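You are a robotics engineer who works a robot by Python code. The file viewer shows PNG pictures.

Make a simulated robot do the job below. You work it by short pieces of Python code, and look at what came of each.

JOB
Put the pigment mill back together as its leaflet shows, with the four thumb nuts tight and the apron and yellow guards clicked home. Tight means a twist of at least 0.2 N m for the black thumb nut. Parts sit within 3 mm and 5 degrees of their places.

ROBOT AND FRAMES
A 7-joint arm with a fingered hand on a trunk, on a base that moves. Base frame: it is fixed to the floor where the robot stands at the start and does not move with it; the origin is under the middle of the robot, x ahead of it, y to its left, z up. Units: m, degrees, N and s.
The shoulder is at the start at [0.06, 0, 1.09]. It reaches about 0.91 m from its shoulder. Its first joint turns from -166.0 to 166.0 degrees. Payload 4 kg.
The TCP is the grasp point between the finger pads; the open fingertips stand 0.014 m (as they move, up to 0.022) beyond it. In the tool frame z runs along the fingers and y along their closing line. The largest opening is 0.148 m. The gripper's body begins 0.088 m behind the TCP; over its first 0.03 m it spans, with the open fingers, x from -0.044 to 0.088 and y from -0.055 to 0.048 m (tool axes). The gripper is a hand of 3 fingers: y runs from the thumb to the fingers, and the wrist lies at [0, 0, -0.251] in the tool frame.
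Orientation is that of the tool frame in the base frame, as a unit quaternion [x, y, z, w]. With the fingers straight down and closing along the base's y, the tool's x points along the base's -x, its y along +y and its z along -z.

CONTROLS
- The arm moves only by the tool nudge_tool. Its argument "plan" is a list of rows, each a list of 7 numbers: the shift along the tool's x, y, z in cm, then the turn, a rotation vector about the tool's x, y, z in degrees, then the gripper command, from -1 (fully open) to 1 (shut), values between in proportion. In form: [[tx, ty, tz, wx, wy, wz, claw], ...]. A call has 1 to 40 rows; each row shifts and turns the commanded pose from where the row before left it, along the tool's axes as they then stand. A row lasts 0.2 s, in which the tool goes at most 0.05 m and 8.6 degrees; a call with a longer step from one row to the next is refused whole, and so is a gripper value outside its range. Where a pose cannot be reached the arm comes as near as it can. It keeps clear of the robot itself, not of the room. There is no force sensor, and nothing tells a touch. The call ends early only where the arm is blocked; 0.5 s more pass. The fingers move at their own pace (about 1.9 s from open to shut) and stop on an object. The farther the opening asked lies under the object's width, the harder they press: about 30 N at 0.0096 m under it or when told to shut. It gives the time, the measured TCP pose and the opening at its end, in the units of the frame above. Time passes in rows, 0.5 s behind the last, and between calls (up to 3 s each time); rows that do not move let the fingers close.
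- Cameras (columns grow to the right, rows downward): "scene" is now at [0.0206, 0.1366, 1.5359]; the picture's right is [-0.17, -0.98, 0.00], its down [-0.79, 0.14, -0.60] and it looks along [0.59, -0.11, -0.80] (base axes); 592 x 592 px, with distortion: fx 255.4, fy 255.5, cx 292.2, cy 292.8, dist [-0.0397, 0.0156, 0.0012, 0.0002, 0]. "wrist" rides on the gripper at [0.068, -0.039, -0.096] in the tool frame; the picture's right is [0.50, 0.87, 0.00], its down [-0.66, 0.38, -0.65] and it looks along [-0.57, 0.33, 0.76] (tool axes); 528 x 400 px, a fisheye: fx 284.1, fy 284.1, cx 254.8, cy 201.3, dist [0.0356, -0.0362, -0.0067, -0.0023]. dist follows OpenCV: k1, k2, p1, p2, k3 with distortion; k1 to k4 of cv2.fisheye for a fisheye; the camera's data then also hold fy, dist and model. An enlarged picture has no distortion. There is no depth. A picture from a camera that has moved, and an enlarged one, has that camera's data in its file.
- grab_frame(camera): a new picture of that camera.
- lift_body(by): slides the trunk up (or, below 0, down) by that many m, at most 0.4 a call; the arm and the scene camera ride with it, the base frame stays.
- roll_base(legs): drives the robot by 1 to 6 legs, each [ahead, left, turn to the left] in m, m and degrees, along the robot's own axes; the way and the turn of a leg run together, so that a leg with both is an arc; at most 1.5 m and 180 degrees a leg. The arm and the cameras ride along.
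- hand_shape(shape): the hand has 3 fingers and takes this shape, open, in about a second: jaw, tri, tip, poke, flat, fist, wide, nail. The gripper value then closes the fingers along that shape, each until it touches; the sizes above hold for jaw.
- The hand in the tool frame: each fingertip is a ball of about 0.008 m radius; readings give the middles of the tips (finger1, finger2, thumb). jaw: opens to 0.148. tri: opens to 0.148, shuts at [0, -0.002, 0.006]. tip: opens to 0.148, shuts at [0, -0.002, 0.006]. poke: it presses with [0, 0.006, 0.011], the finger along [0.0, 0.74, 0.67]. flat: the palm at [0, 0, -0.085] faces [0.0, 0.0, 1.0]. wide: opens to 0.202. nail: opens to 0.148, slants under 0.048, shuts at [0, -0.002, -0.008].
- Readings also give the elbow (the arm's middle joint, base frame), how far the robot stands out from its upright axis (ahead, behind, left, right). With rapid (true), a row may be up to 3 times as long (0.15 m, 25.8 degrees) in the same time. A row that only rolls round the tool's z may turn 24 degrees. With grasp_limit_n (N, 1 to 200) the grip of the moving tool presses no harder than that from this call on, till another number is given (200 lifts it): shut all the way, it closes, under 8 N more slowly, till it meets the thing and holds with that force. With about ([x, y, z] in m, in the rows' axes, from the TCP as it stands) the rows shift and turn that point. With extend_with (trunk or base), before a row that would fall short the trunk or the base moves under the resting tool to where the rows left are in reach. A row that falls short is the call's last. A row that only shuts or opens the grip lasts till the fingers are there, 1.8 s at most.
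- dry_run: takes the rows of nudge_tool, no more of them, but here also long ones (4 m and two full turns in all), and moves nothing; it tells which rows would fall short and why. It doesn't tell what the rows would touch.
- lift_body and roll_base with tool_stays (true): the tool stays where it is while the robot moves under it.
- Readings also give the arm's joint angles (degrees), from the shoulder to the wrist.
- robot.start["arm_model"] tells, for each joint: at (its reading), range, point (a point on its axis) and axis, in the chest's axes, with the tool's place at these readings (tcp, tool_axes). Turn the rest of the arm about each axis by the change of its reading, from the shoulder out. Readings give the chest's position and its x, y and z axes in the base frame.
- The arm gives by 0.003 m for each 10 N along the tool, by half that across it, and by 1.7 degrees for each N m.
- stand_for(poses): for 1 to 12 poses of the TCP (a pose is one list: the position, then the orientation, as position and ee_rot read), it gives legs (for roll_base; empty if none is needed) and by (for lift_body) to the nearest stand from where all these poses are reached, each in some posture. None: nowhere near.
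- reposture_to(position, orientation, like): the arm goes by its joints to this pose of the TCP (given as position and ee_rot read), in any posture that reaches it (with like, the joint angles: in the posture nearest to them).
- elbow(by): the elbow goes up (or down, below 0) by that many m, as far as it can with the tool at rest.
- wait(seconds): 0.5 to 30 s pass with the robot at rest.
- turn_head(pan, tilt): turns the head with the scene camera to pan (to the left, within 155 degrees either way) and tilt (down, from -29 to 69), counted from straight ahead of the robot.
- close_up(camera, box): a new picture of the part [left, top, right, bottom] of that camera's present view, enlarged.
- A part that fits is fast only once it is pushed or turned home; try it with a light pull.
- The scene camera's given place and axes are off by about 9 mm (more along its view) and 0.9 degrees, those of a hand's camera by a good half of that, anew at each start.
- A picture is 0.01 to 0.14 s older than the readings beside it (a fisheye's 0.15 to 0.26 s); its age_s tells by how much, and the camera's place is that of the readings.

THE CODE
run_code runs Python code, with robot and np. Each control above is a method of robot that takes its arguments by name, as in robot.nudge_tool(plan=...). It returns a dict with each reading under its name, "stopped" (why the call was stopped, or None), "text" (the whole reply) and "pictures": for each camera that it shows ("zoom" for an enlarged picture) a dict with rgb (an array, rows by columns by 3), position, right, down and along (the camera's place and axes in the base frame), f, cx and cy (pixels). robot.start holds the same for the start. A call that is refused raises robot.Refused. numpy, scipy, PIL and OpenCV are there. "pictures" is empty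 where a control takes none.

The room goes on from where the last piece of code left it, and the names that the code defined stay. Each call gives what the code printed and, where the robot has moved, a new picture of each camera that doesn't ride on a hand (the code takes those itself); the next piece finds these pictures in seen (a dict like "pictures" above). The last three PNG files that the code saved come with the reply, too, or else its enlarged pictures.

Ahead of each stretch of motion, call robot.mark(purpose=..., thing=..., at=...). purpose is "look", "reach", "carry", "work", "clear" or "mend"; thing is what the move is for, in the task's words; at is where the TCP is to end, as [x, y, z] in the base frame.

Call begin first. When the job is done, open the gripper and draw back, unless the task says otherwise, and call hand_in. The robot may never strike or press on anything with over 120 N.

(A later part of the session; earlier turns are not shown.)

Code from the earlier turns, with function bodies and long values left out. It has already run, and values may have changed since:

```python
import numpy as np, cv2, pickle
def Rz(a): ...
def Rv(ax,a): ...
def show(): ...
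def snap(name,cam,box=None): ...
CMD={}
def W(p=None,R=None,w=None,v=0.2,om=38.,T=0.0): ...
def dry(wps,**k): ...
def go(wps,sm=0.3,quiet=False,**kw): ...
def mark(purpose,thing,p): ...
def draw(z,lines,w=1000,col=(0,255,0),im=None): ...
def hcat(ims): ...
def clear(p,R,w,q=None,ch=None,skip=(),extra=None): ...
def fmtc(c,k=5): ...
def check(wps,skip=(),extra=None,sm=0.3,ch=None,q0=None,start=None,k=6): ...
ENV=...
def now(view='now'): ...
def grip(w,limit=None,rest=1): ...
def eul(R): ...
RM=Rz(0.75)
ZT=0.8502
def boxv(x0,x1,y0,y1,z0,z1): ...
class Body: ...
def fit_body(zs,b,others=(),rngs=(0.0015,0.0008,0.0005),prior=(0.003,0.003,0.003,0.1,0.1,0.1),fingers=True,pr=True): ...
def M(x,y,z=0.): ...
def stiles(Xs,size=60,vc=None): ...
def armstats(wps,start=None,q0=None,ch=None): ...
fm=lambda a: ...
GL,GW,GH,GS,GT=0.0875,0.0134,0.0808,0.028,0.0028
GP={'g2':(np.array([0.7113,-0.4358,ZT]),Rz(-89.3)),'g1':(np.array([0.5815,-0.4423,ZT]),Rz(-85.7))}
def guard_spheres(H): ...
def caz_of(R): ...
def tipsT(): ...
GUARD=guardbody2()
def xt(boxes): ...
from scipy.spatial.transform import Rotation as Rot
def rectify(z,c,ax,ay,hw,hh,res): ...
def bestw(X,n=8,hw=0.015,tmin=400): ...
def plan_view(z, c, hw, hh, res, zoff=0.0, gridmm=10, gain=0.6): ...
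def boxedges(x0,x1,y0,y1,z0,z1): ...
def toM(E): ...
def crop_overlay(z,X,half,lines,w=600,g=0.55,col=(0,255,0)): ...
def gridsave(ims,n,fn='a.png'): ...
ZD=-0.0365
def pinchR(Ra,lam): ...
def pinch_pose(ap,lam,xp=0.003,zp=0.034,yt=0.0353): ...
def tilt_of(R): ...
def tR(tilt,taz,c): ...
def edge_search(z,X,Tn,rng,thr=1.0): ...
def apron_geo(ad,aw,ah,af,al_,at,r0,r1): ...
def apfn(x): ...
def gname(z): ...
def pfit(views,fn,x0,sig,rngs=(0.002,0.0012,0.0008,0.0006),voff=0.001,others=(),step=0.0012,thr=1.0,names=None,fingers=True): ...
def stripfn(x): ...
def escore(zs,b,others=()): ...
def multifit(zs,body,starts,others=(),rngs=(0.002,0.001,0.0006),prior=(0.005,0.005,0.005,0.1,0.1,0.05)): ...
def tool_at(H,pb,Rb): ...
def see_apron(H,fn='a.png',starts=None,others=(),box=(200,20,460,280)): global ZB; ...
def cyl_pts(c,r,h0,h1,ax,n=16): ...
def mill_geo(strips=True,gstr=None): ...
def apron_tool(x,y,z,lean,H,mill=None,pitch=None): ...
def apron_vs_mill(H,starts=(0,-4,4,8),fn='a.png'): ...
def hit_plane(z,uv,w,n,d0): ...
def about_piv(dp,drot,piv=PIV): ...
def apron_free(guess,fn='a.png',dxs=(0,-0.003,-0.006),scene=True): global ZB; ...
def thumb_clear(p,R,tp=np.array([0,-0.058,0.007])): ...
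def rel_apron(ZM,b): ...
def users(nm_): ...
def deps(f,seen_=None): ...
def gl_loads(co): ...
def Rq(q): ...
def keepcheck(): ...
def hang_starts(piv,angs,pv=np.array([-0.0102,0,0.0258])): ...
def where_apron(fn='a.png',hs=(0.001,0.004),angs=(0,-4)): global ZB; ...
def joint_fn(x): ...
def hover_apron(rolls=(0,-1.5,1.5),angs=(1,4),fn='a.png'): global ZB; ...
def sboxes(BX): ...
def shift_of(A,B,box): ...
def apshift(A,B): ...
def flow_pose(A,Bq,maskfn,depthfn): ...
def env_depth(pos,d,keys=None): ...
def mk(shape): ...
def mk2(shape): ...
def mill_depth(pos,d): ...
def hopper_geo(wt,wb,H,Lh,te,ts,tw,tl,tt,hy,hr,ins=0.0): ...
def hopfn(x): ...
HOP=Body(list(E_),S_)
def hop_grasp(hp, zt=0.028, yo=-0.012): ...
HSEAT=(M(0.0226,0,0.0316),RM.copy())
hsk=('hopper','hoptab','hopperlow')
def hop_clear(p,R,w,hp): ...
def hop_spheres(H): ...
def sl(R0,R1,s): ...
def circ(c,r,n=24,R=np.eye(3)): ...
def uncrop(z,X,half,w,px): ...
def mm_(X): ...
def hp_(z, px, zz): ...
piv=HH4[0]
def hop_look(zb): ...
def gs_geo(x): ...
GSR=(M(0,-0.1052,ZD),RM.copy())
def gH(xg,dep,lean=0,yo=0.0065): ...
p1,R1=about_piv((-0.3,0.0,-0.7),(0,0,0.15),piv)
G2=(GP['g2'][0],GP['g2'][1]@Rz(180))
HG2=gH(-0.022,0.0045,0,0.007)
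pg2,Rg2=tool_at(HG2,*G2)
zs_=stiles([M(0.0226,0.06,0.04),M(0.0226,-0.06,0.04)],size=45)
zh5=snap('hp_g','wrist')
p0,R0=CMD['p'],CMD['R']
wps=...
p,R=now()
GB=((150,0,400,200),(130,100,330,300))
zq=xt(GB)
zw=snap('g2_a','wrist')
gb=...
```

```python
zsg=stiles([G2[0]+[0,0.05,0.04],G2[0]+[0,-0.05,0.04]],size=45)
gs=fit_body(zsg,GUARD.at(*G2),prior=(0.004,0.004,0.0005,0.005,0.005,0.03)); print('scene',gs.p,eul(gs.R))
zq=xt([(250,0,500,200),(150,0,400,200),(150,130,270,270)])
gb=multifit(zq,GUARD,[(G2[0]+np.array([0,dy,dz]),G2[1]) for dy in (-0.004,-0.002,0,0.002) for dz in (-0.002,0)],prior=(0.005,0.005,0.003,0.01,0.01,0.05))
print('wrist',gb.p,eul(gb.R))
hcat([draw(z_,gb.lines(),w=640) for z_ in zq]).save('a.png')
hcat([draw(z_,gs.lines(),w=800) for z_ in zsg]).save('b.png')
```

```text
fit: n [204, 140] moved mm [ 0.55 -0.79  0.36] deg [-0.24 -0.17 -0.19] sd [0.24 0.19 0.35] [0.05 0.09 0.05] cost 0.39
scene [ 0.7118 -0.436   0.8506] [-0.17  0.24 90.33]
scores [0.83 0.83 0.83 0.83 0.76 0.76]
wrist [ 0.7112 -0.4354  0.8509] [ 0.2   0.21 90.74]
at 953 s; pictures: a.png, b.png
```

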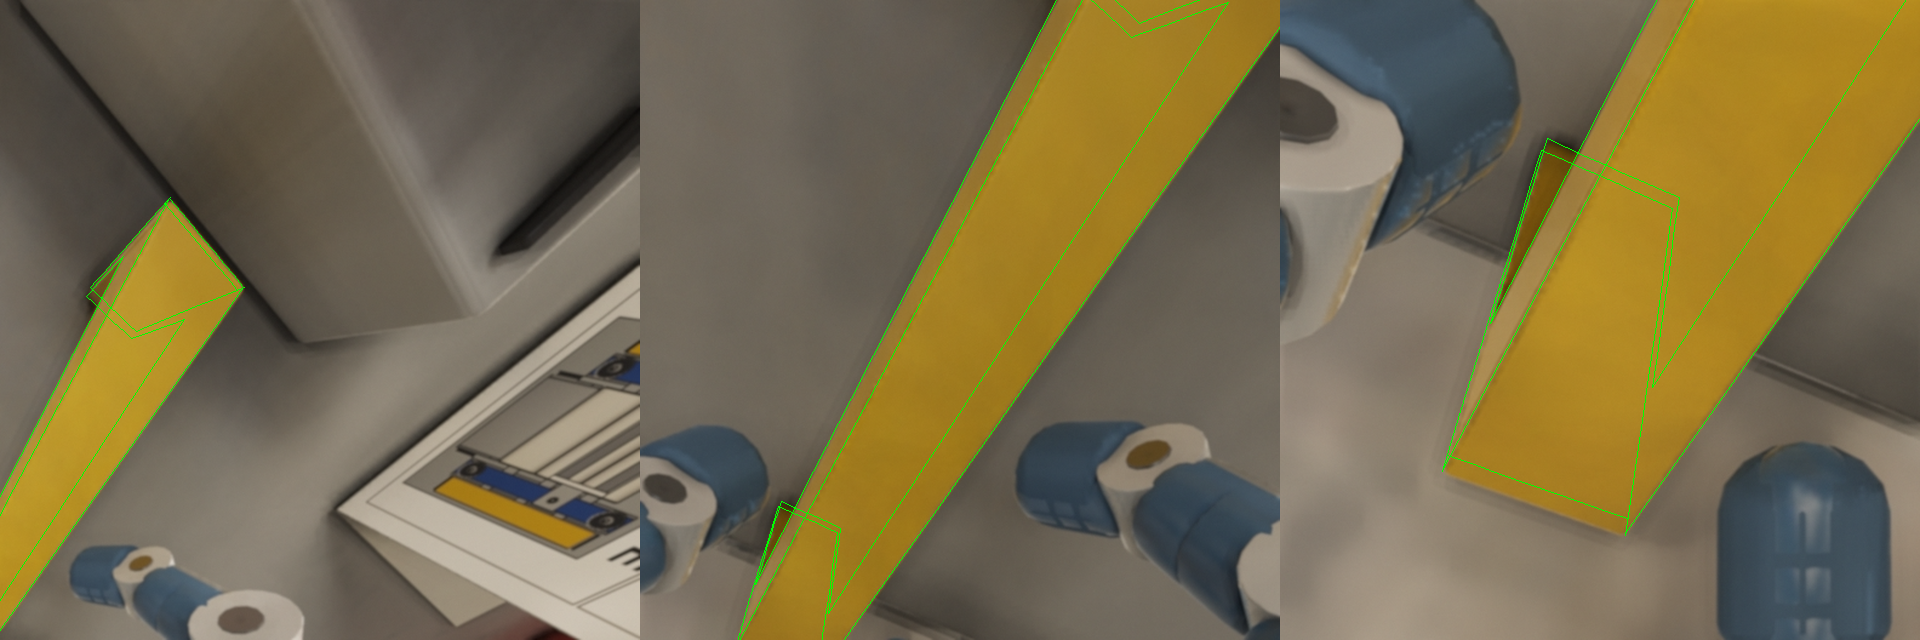

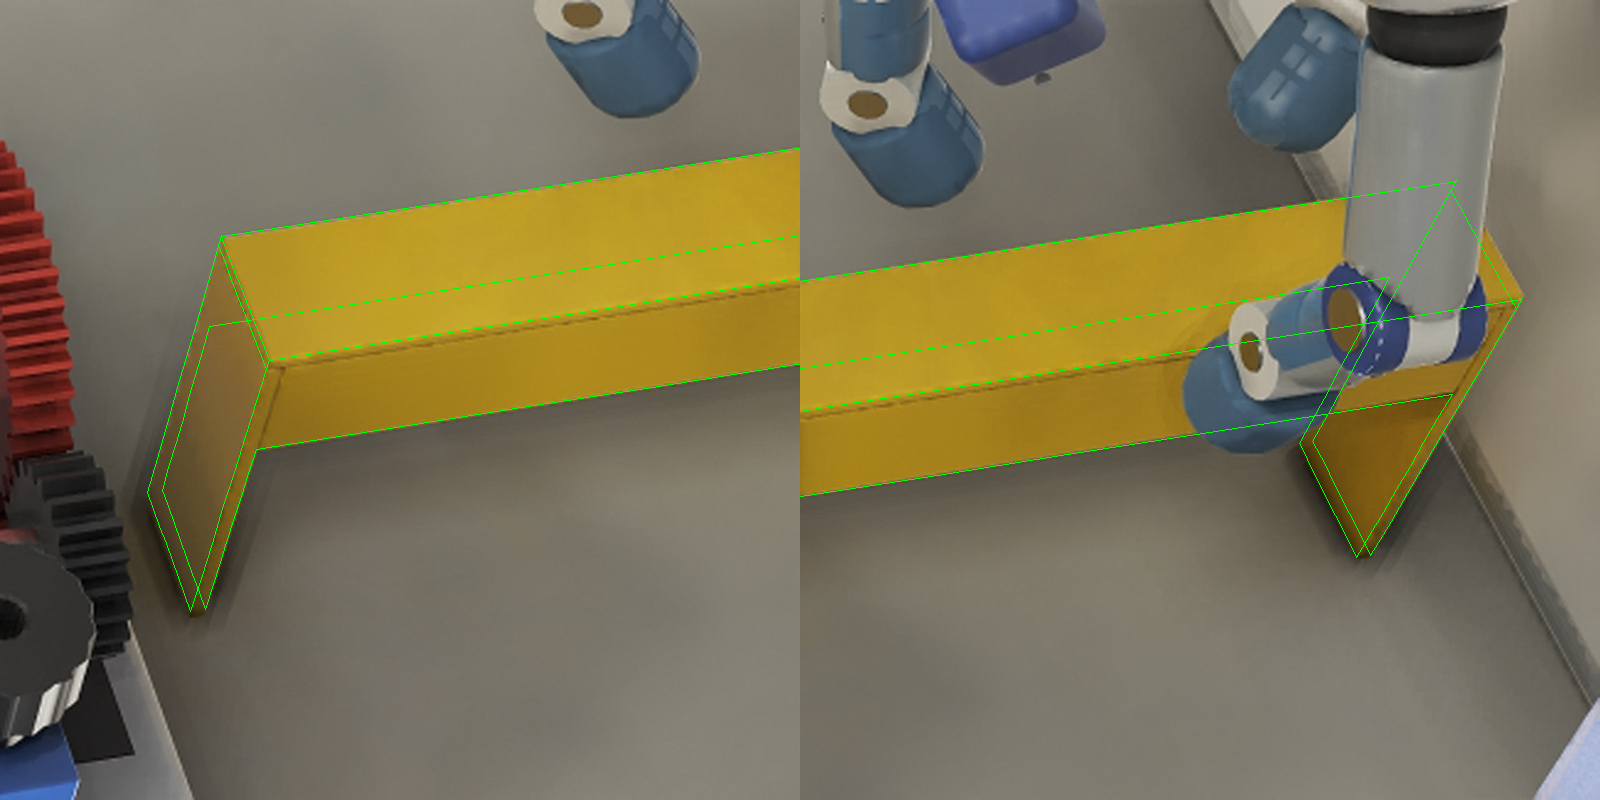

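```python
def guard_geo(L,Wd,H,Sk,T):
    E=[];S=[]
    for s in (1,-1):
        E+=[[[-L,s*Wd,H],[L,s*Wd,H]],[[-L+T,s*Wd,H-Sk],[L-T,s*Wd,H-Sk]]]
        for t in (1,-1):
            E+=[[[t*L,s*Wd,0],[t*L,s*Wd,H]],[[t*(L-T),s*Wd,0],[t*(L-T),s*Wd,H-Sk]],[[t*L,s*Wd,0],[t*(L-T),s*Wd,0]]]
        E+=[[[s*L,-Wd,H],[s*L,Wd,H]],[[s*L,-Wd,0],[s*L,Wd,0]],[[s*(L-T),-Wd,0],[s*(L-T),Wd,0]]]
        S.append(boxv(*sorted((s*L,s*(L-T))),-Wd,Wd,0,H))
    S.append(boxv(-L,L,-Wd,Wd,H-Sk,H))
    return np.array(E,float),[np.array(s,float) for s in S]
def g2fn(x):
    E,S=guard_geo(*x[:5]); R=Rz(x[7]); p=np.array([x[5],x[6],ZT])
    return [p+e@R.T for e in E],[p+s@R.T for s in S]
xG,oG=pfit(list(zsg)+list(zq),g2fn,[0.088,GW,GH,GS,GT,0.7115,-0.4362,90.5],[0.002,0.001,0.002,0.002,0.001,0.002,0.002,1],rngs=(0.0015,0.001,0.0007,0.0005),names=['L','W','H','Sk','T','u','v','yaw'])
E_,S_=g2fn(xG)
hcat([draw(z_,[e+oG[gname(z_)] for e in E_],w=640) for z_ in zq]).save('a.png')
hcat([draw(z_,[e+oG[gname(z_)] for e in E_],w=800) for z_ in zsg]).save('b.png')
```

```text
n [476, 419, 356, 524, 286] med res mm 0.08
L=0.0880(0.0001) W=0.0134(0.0000) H=0.0812(0.0002) Sk=0.0273(0.0001) T=0.0027(0.0001) u=0.7114(0.0007) v=-0.4358(0.0007) yaw=90.7637(0.0207)
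{'s952.9': [-0.0, 0.0, 0.0], 'w952.9': [-0.0, 0.1, -0.1]}
at 953 s; pictures: a.png, b.png
```

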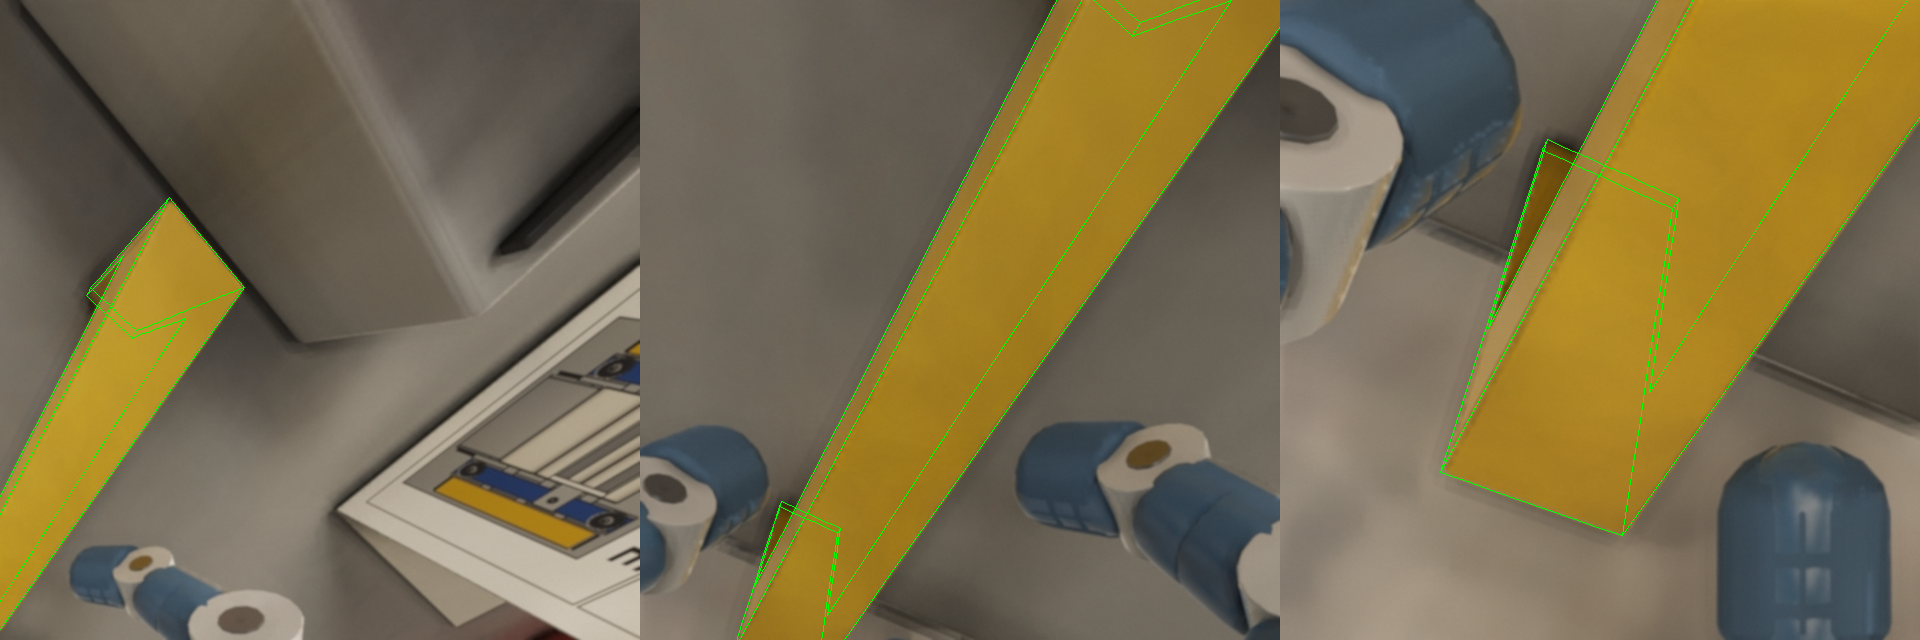

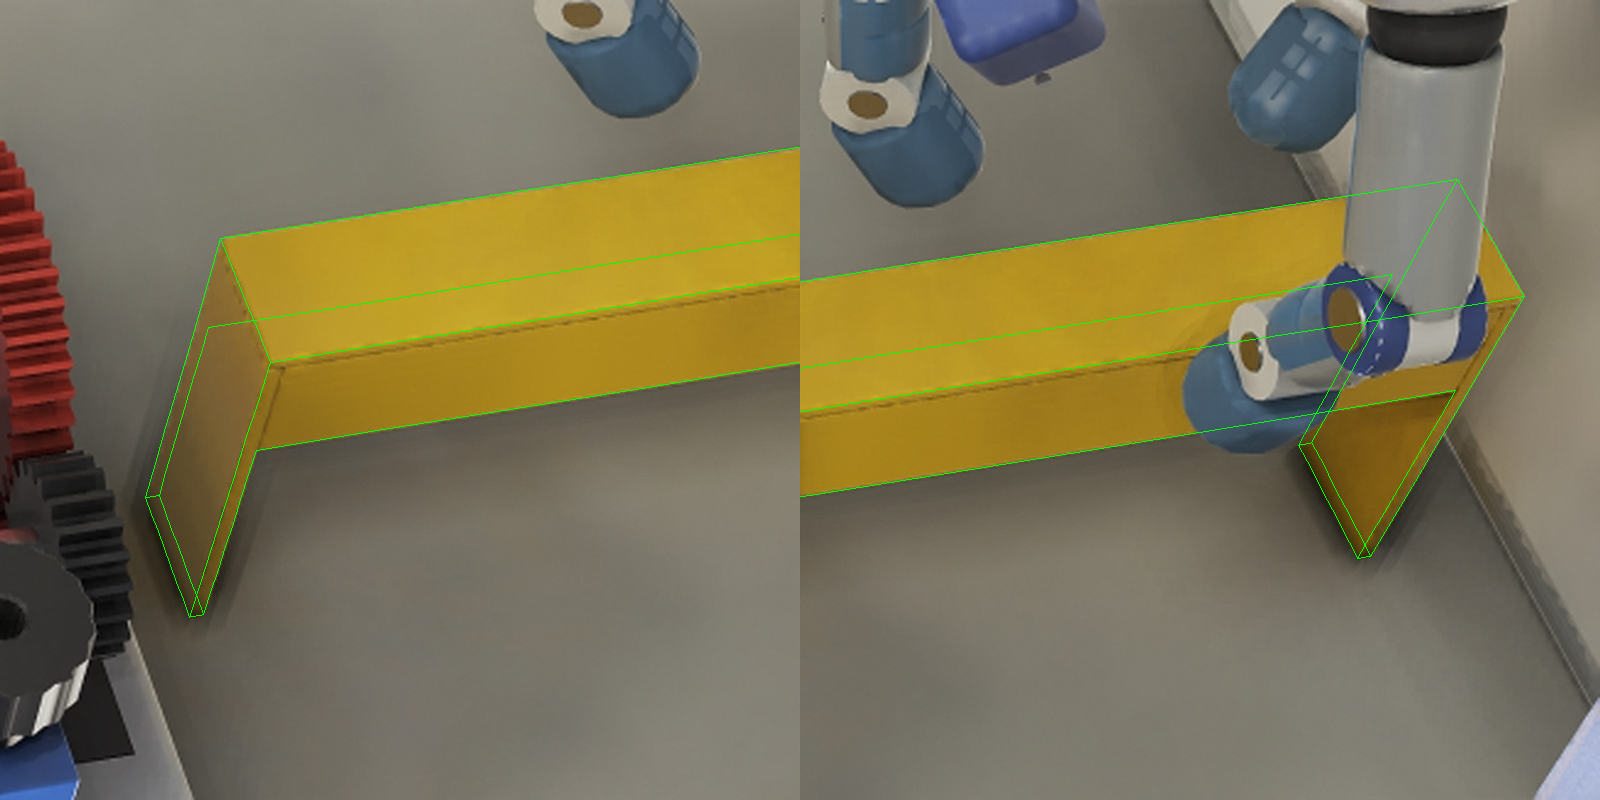

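```python
GD=(0.0880,0.0134,0.0812,0.0273,0.0027)
E_,S_=guard_geo(*GD); GRD=Body(list(E_),S_)
G2=(np.array([0.7114,-0.4358,ZT]),Rz(90.76))
def gH(xg,dep,lean=0,yo=0.0075):
    Rt=np.c_[[1,0,0],[0,-1,0],[0,0,-1]].astype(float)
    Rt=Rv([1,0,0],lean)@Rt
    th=np.array([xg,GD[1]+0.008,GD[2]-dep])
    pt=th-Rt@np.array([0,-(GD[1]+0.008+yo),0.0055])
    return (-Rt.T@pt,Rt.T)
HG2=gH(-0.022,0.0048); pg2,Rg2=tool_at(HG2,*G2)
p,R=now(); off=p-CMD['p']; print(off*1000,pg2)
go([W(pg2-off*0.8,Rg2,0.058,v=0.06),W(T=0.35)])
GQ=[(250,0,500,200),(150,0,400,200),(150,130,270,270)]
def gfit(H,starts=None,others=(),prior=(0.004,0.004,0.004,0.08,0.05,0.05),fn='a.png',boxes=None):
    snap('now','wrist'); p,R=now()
    zq=xt(boxes or GQ); p,R=now(zq[0]['name'])
    pb,Rb=p+R@H[0],R@H[1]
    piv_=np.array([-0.022,0,GD[2]-0.005])
    st=[]
    for (dx,dy,dz,rx,ry) in (starts or [(0,0,0,0,0),(0,0,0.0015,0,0),(0,0,-0.0015,0,0)]):
        R2=Rb@Rv([1,0,0],rx)@Rv([0,1,0],ry); st.append((pb+Rb@(piv_+np.array([dx,dy,dz]))-R2@piv_,R2))
    b=multifit(zq,GRD,st,others=others,prior=prior)
    Hn=(R.T@(b.p-p),R.T@b.R)
    X=(tipsT()-Hn[0])@Hn[1]; X[:,2]-=GD[2]
    print('tips in guard (mm, z from top)',(X*1000).round(1).tolist())
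    print('change in hand: deg',np.degrees(Rot.from_matrix(H[1].T@Hn[1]).as_rotvec()).round(2),'grip point mm',(H[1].T@(Hn[0]+Hn[1]@piv_-H[0]-H[1]@piv_)*1000).round(2))
    if fn: hcat([draw(z_,b.lines(),w=640) for z_ in zq]).save(fn)
    return Hn,b,zq
Hn,gb,zq=gfit(HG2,prior=(0.004,0.004,0.004,0.01,0.01,0.05))
```

```text
[-1.0067 -0.0434 -1.6251] [ 0.7192 -0.4577  0.9321]
err mm [-1.0412 -0.674  -1.7001] deg [ 0.1613 -0.0152 -0.1699]
t 954.2 stopped None p [ 0.719  -0.4583  0.9317] z [ 0.0003  0.0028 -1.    ] y [0.9999 0.0103 0.0003] w 0.0586 jaw
  q [51.8, 27.9, 25.6, 107.8, -15.6, 47.9, -18.6] elbow [ 0.4716 -0.3676  1.3743] tips [[0.0321, 0.0181, 0.006], [-0.0322, 0.0173, 0.0061], [0.0007, -0.0367, 0.0055]]
scores [0.81 0.81 0.81]
tips in guard (mm, z from top) [[9.9, -25.8, -5.9], [-54.4, -24.8, -6.2], [-21.4, 29.1, -5.6]]
change in hand: deg [0.11 0.16 0.16] grip point mm [0.17 0.09 0.74]
at 954 s; pictures: scene, a.png
```

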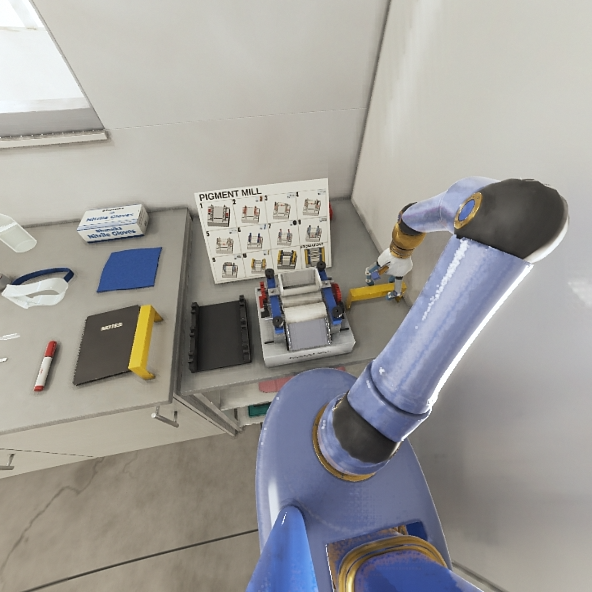

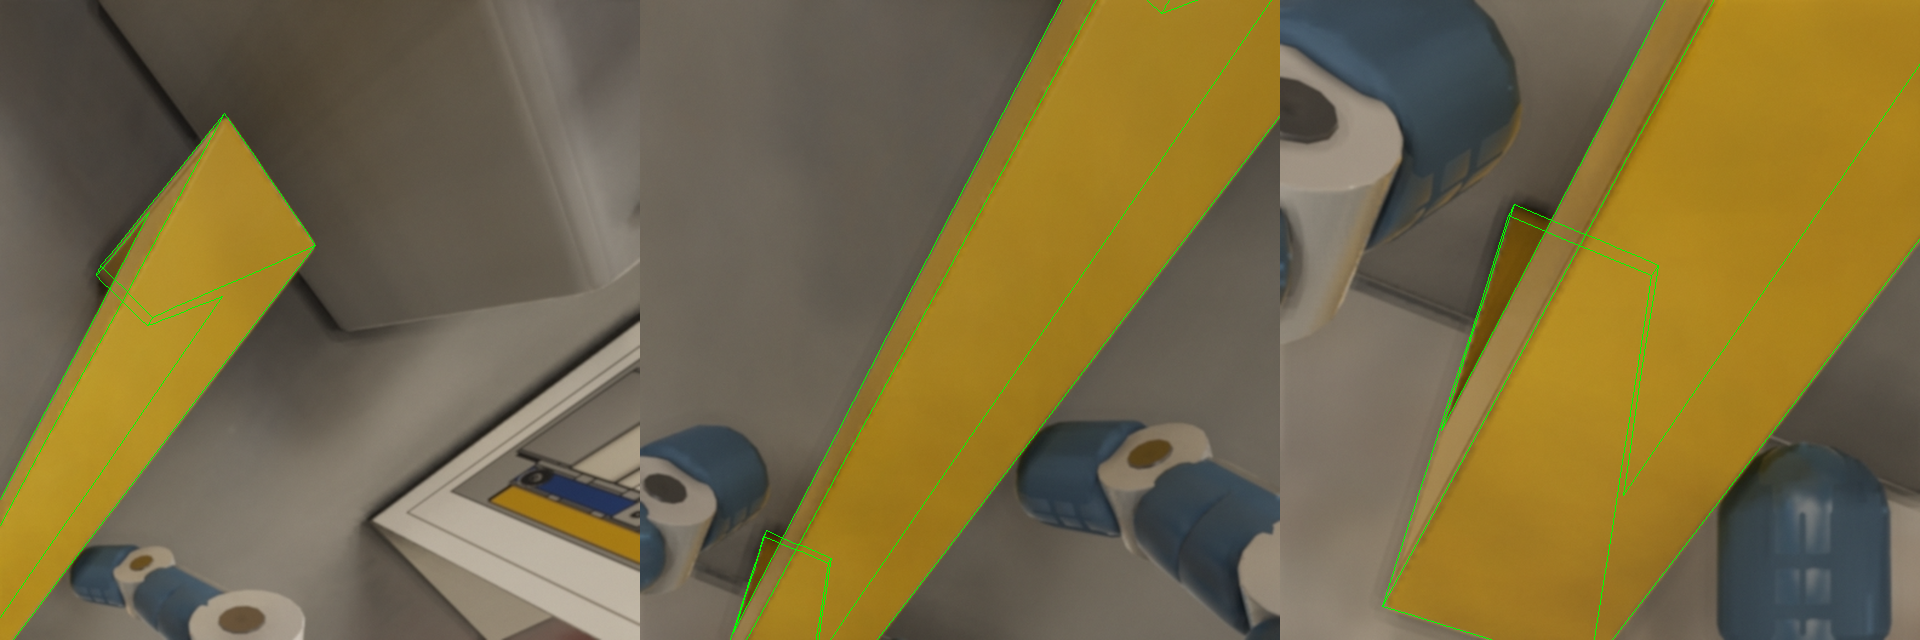

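```python
go([W(CMD['p']+[0,0,0.0012],w=0.048,v=0.02)],quiet=True)
grip(0.028,10)
show()
Hn,gb,zq=gfit(HG2,starts=[(0,0,dz,rx,0) for dz in (0,0.002) for rx in (-8,-4,0,4,8)],prior=(0.004,0.004,0.004,0.1,0.05,0.05))
print(gb.p,eul(gb.R))
```

```text
err mm [-1.37    0.7195 -1.7001] deg [ 0.1613 -0.0152 -0.1699]
t 956.6 width 0.0341 r [0.0211 0.0212 0.0265] z [0.004  0.0048 0.0066] None
t 956.6 stopped None p [ 0.7186 -0.4569  0.9327] z [ 0.0003  0.0028 -1.    ] y [0.9999 0.0103 0.0003] w 0.0341 jaw
  q [51.9, 27.8, 25.6, 107.7, -15.6, 48.1, -18.7] elbow [ 0.4719 -0.3674  1.3741] tips [[0.0172, 0.0123, 0.004], [-0.0171, 0.0125, 0.0048], [-0.0002, -0.0265, 0.0066]]
scores [0.84 0.68 0.67 0.65 0.51 0.51]
tips in guard (mm, z from top) [[-5.5, -19.9, -2.9], [-39.8, -19.7, -3.8], [-22.5, 19.1, -5.2]]
change in hand: deg [-0.55  0.12  0.57] grip point mm [ 0.5  -0.1  -0.56]
[ 0.7115 -0.4355  0.8511] [-0.48 -0.02 91.2 ]
at 957 s; pictures: scene, a.png
```

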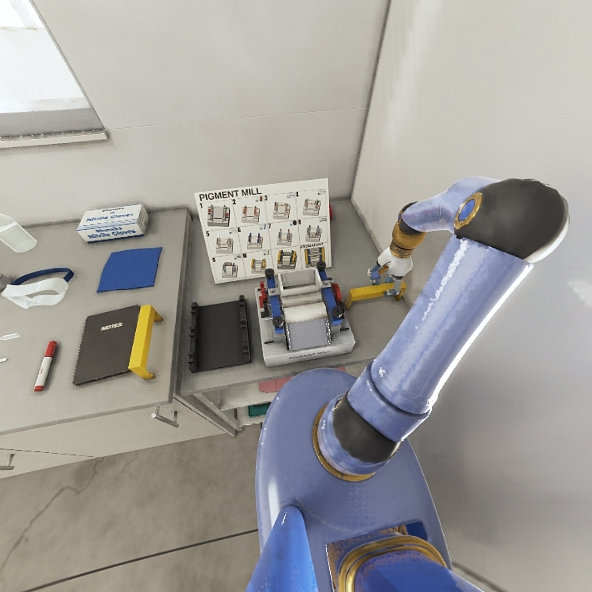

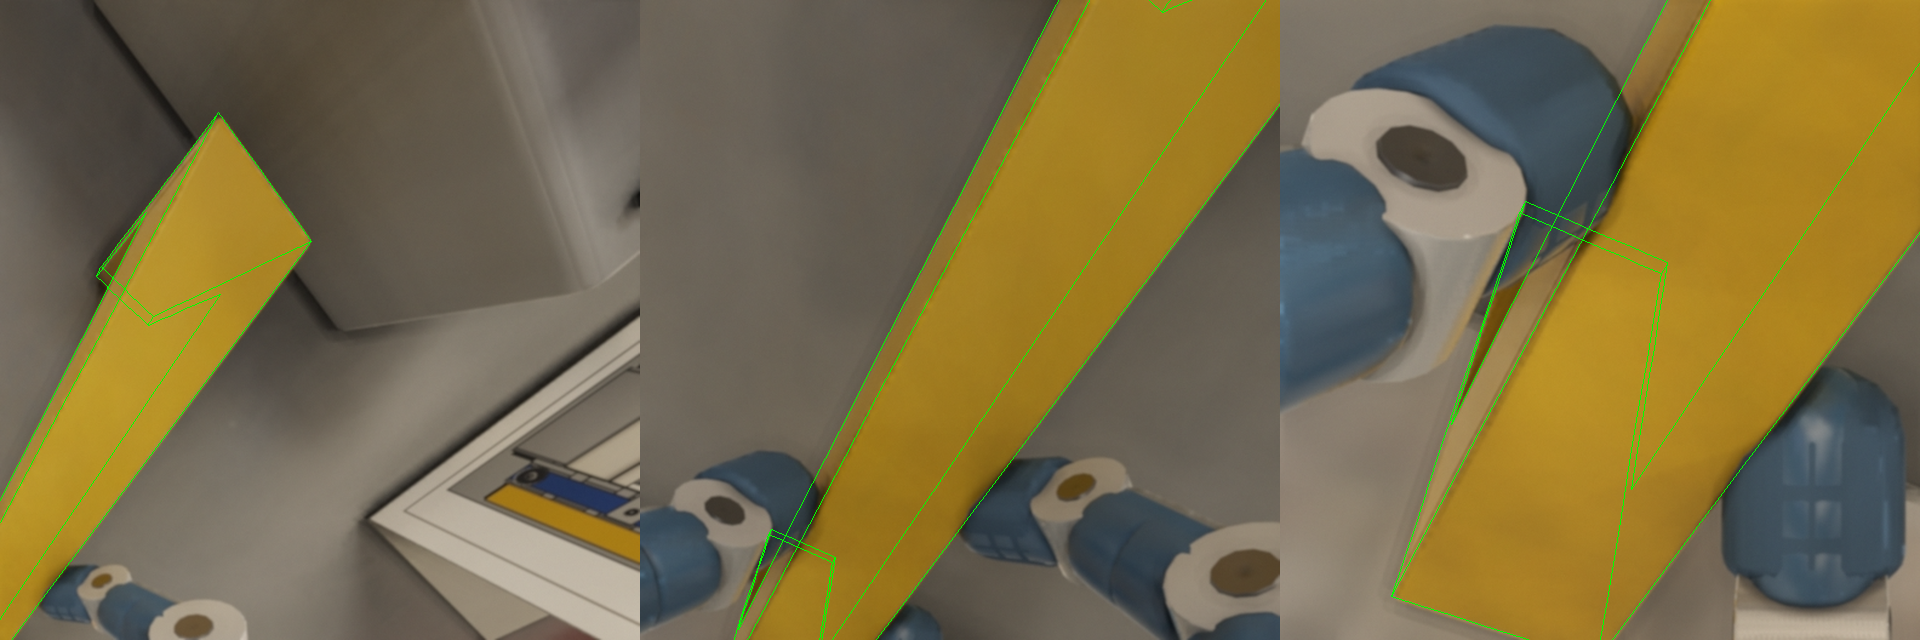

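```python
HG=Hn
ps,Rs=tool_at(HG,*GSR); print(ps,caz_of(Rs),tilt_of(Rs))
mark('carry','yellow guard',ps)
go([W(CMD['p']+[0,0,0.012],v=0.05),W(T=0.35)])
Hn,gb,zq=gfit(HG,starts=[(0,0,dz,rx,0) for dz in (0,) for rx in (-8,-4,0,4,8)],prior=(0.004,0.004,0.004,0.1,0.05,0.05))
print(gb.p,eul(gb.R))
```

```text
[ 0.6667 -0.3024  1.0027] 30.175654816250507 (np.float64(0.5636300723834297), np.float64(78.03186472204212))
err mm [-1.6109 -0.9663 -1.2001] deg [ 0.      0.     -0.1699]
t 958.1 stopped None p [ 0.7184 -0.4586  0.9454] z [ 0.  0. -1.] y [0.9999 0.0103 0.    ] w 0.0338 jaw
  q [52.2, 26.5, 26.0, 107.1, -14.7, 49.8, -19.4] elbow [ 0.4658 -0.3625  1.3788] tips [[0.0156, 0.0129, 0.0041], [-0.015, 0.0119, 0.0034], [-0.0002, -0.0265, 0.0066]]
scores [0.73 0.69 0.46 0.41 0.29]
tips in guard (mm, z from top) [[-8.1, -20.2, -4.8], [-38.7, -18.9, -4.7], [-23.5, 19.4, -1.9]]
change in hand: deg [-7.76  1.38  0.07] grip point mm [ 0.97 -0.51 -0.61]
[ 0.723  -0.435   0.8629] [-8.26  1.32 91.11]
at 958 s; pictures: scene, a.png
```

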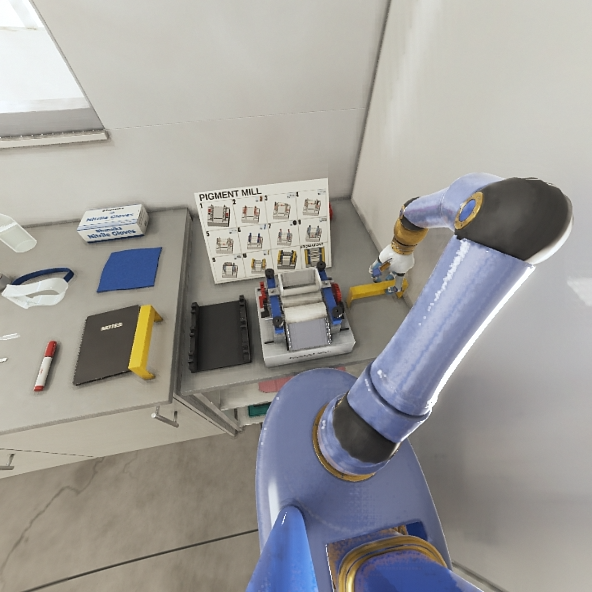

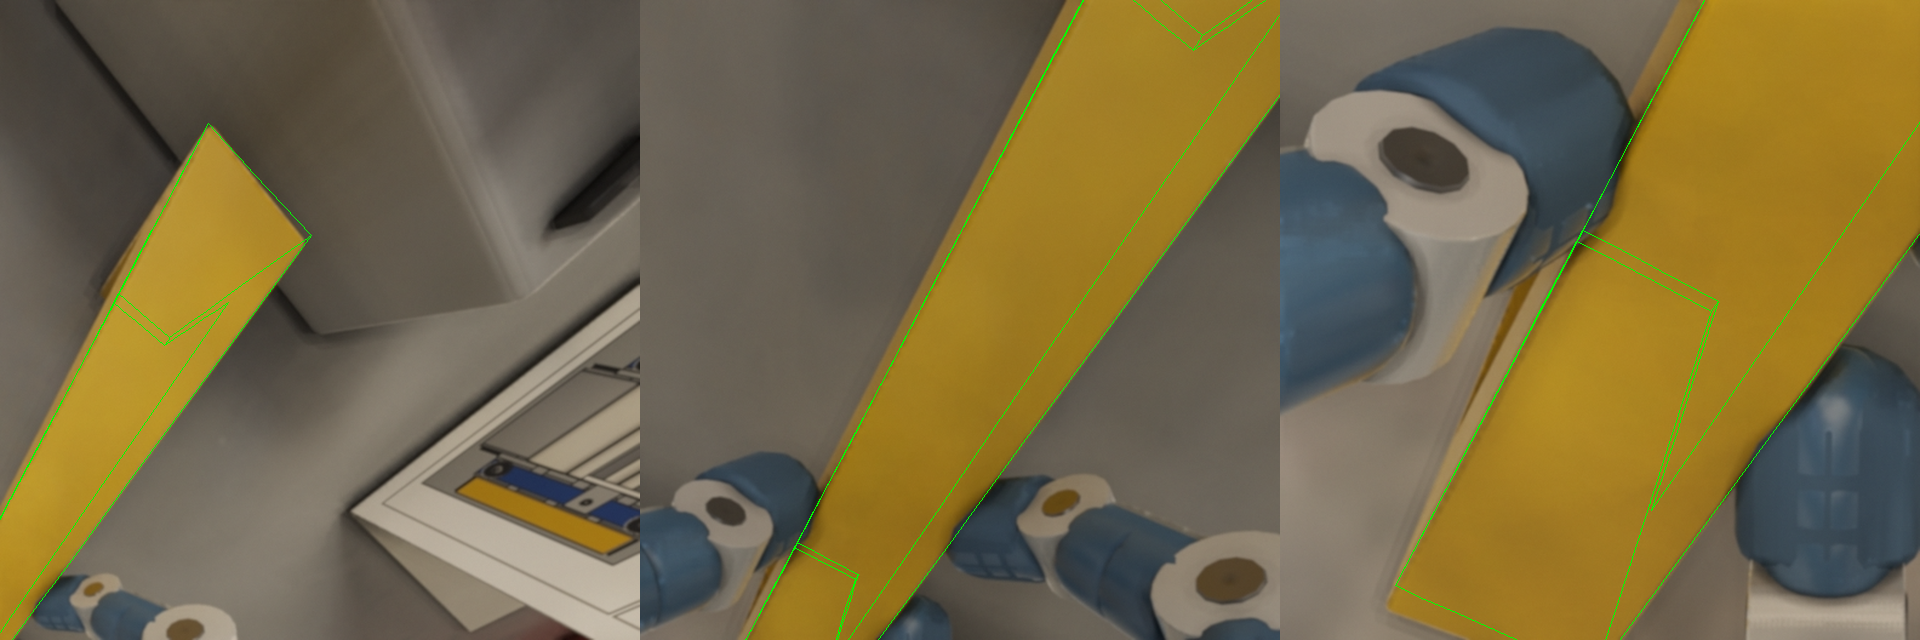

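```python
Hn,gb,zq=gfit(HG,starts=[(dx,0,dz,rx,ry) for dx in (0,) for dz in (0,-0.001) for rx in (-5,-4,-3,-2) for ry in (-0.7,0,0.7)],prior=(0.004,0.004,0.004,0.1,0.05,0.05))
print(gb.p,eul(gb.R))
zsg=stiles([gb.p+[0,0.05,0.04],gb.p+[0,-0.05,0.04]],size=45)
gs=fit_body(zsg,gb,prior=(0.002,0.002,0.002,0.05,0.05,0.03)); print('scene',gs.p,eul(gs.R))
hcat([draw(z_,gb.lines(),w=800) for z_ in zsg]).save('b.png')
```

```text
scores [0.83 0.82 0.82 0.82 0.81 0.81]
tips in guard (mm, z from top) [[-7.0, -20.7, -4.7], [-37.6, -19.4, -4.8], [-22.3, 19.0, -5.2]]
change in hand: deg [-2.95  1.39  0.04] grip point mm [-0.17  0.19  1.02]
[ 0.7159 -0.4363  0.8639] [-3.45  1.34 91.13]
fit: n [246, 181] moved mm [ 0.21 -1.29 -0.69] deg [-0.34 -0.13 -0.  ] sd [0.17 0.13 0.23] [0.03 0.07 0.03] cost 0.25
scene [ 0.7161 -0.4376  0.8632] [-3.57  1.67 91.13]
at 958 s; pictures: a.png, b.png
```

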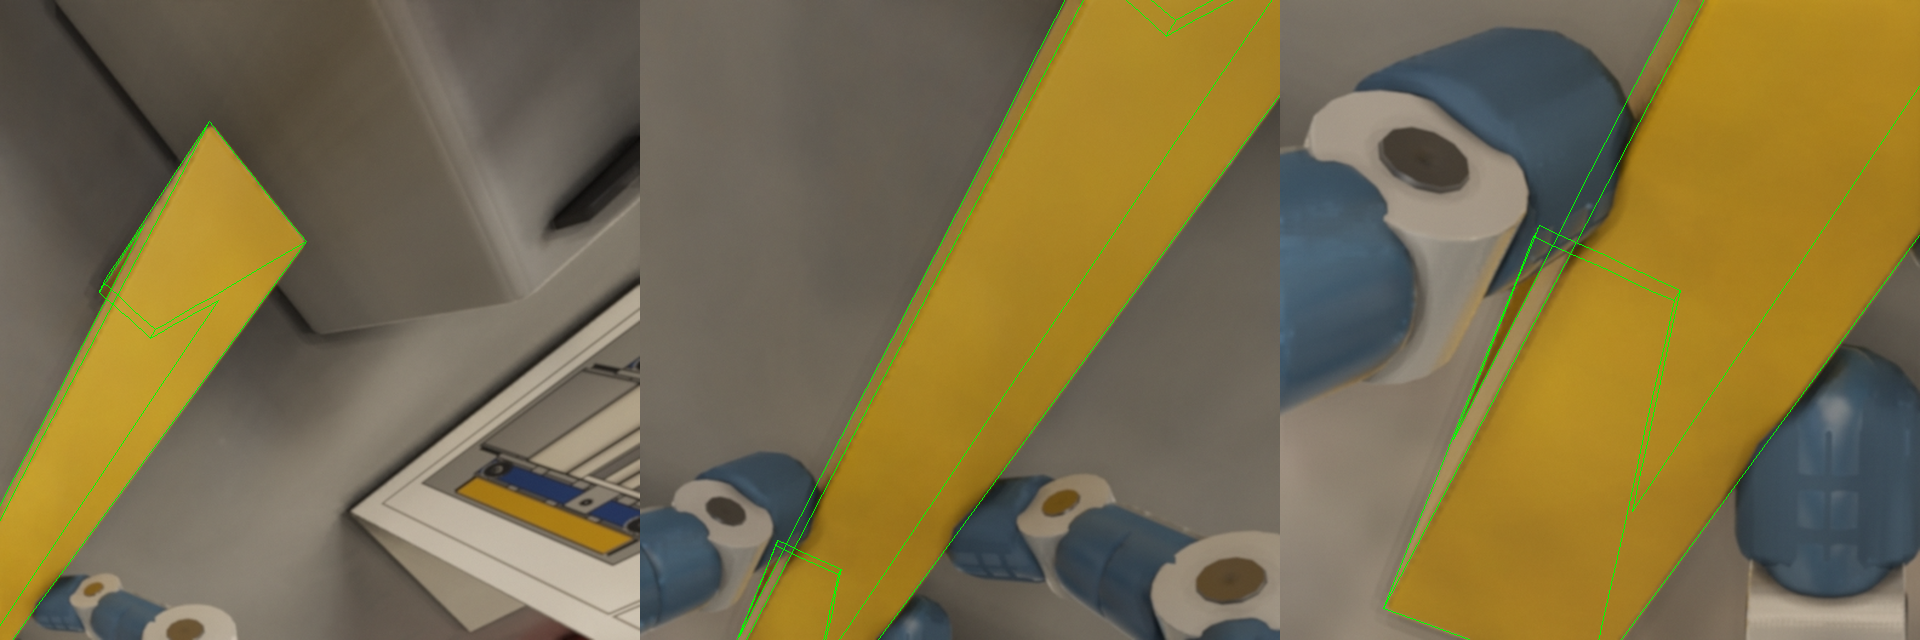

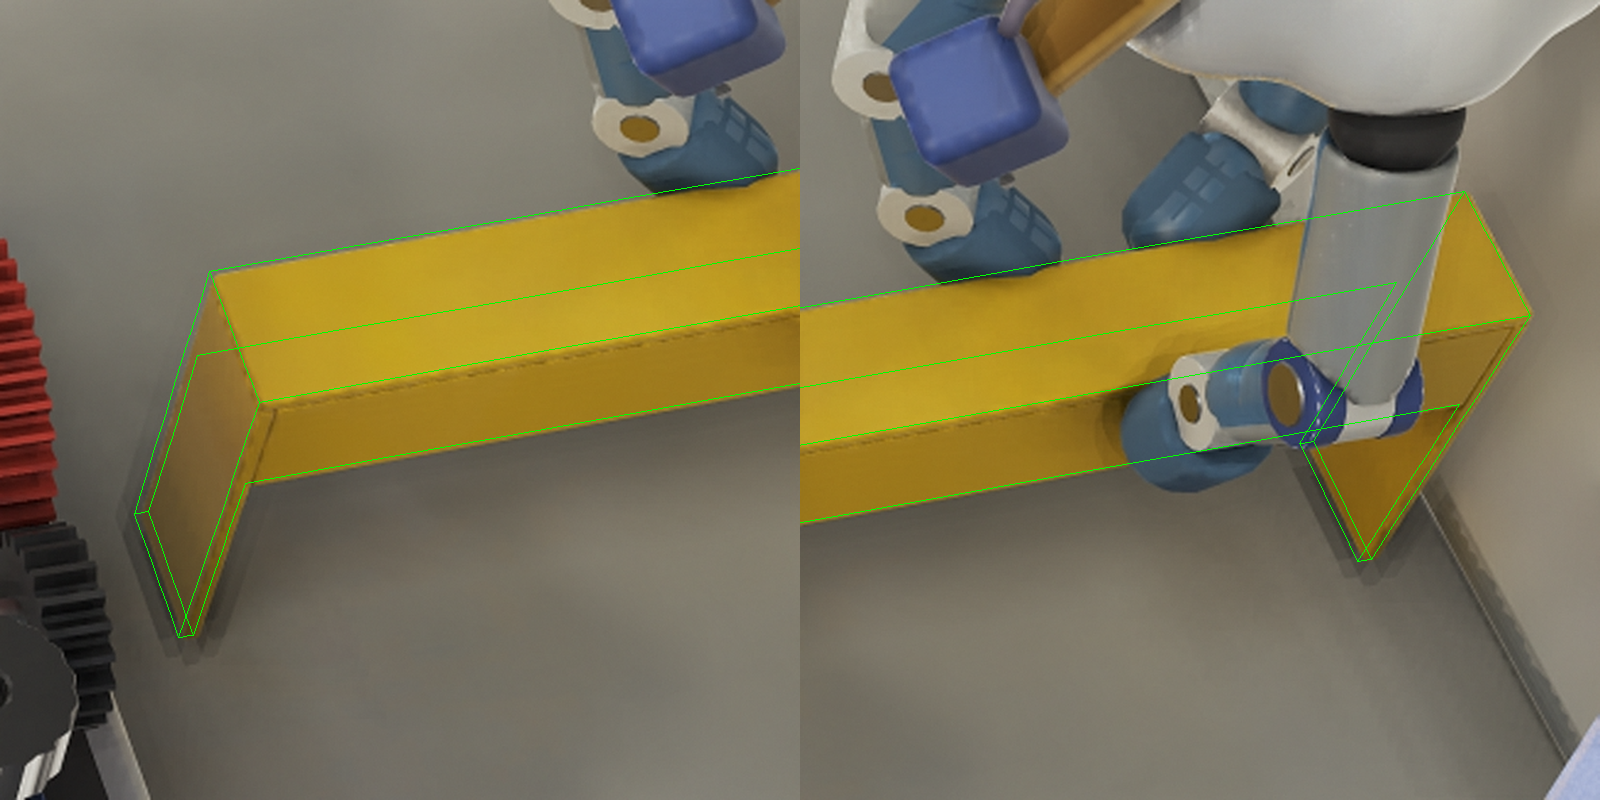

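```python
HG=Hn
ENV['guard2_old']=ENV.pop('guard2'); GOLD=ENV.pop('guard2_old')
print([k for k in ENV if k.startswith('rol')],ENV['rol_mid3'])
def gw(c,yaw,H=None): return tool_at(HG if H is None else H,np.array(c,float),Rz(yaw))
hov=M(0,-0.1085,ZD+0.040)
wps=[W(*gw([0.7135,-0.436,0.90],89),v=0.12),
     W(*gw([0.705,-0.42,0.948],60),v=0.16),
     W(*gw([0.694,-0.375,0.964],18),v=0.16),
     W(*gw(hov+[0,-0.022,0.003],0.75),v=0.12),
     W(*gw(hov,0.75),v=0.05),W(T=0.4)]
print(check(wps,extra=guard_spheres(HG))); print(fm(armstats(wps))); print(dry(wps))
```

```text
['rol_rear0', 'rol_rear1', 'rol_rear2', 'rol_mid0', 'rol_mid1', 'rol_mid2', 'rol_mid3', 'rol_front0', 'rol_front1', 'rol_front2'] {'c': array([ 0.6892, -0.2907,  0.9657]), 'h': array([0.0312, 0.0042, 0.0312]), 'R': array([[ 0.9999, -0.0131,  0.    ],
       [ 0.0131,  0.9999,  0.    ],
       [ 0.    ,  0.    ,  1.    ]]), 'cyl': True}
20 rows; ik err 0.0 mm q end [ 40.  -0.  24. 122.   5.  58.  72.] | railR 6(held@18), nutR1 6(held@18), nutR3 6(held@18), capR 8(held@18), table 10(held@0), rol_mid3 14(held@18)
[ 39.5889  -0.2825  23.5091 121.772    4.6011  58.116   71.5099]
{'n': 20.0, 'err': 0.0, 'elv': -0.363, 'elz': 1.379, 'q2': -0.283, 'q4': 121.772, 'rate': 8.532, 'travel': 207.661, 'qend': array([ 40.,  -0.,  24., 122.,   5.,  58.,  72.]), 'el': array([ 0.38, -0.24,  1.43])}
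20 rows: every row is in reach
fingertips at the last pose, as now bent (base frame): [[0.73, -0.176, 1.035], [0.701, -0.182, 1.034], [0.708, -0.142, 1.035]]
None
at 958 s; pictures: scene
```

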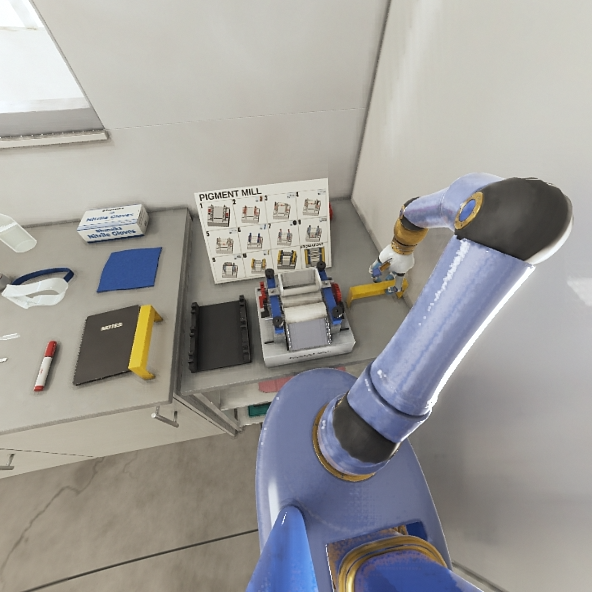

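```python
go(wps)
def gs_geo0():
    E,S=mill_geo(); E=list(E); S=list(S)
    for sx in (1,-1):
        for sy in (1,-1):
            a,b=sorted((sx*0.0892,sx*0.0924)); c,d=sorted((sy*0.0924,sy*0.1181))
            E+=boxedges(a,b,c,d,ZD,ZD+0.006); S.append(boxv(a,b,c,d,ZD,ZD+0.006))
    S.append(boxv(0.0226-0.0296,0.0226+0.0296,-0.054,0.054,0.0316,0.074)); S.append(boxv(0.0106,0.0346,-0.087,0.087,0.0316,0.037))
    return E,S
E_,S_=gs_geo0(); MILL3=Body(E_,S_)
Hn,gb,zq=gfit(HG,starts=[(0,0,0,rx,ry) for rx in (-1.5,0,1.5) for ry in (-1.5,0,1.5)],prior=(0.003,0.003,0.003,0.05,0.05,0.05),fn=None)
print('guard (wrist)',mm_(gb.p),eul(RM.T@gb.R))
zw=snap('g2_b','wrist')
zsg=stiles([M(-0.088,-0.105,0.0),M(0.06,-0.105,0.03)],size=45)
hcat([draw(z_,list(gb.lines()),w=640) for z_ in zq]).save('a.png')
hcat([draw(z_,list(gb.lines()),w=800) for z_ in zsg]).save('b.png')
```

```text
err mm [-2.4495 -0.6988 -2.4624] deg [-0.113  -0.1436  0.2958]
t 962.2 stopped None p [ 0.6644 -0.3068  1.0388] z [ 0.0279  0.0596 -0.9978] y [ 0.0086 -0.9982 -0.0593] w 0.0331 jaw
  q [37.4, -0.4, 21.1, 122.0, 4.6, 58.0, 71.0] elbow [ 0.3789 -0.2405  1.4291] tips [[0.0139, 0.0124, 0.0024], [-0.0144, 0.0115, 0.0035], [-0.0002, -0.0265, 0.0066]]
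scores [0.75 0.74 0.74 0.68 0.59 0.58]
tips in guard (mm, z from top) [[-8.5, -20.4, -3.2], [-36.8, -19.3, -5.2], [-22.5, 18.8, -5.0]]
change in hand: deg [-0.83  0.47 -0.49] grip point mm [-0.01  0.2   0.02]
guard (wrist) [  -2.3319 -110.1137    1.3009] [-0.94  0.48 -0.15]
at 962 s; pictures: scene, a.png, b.png
```

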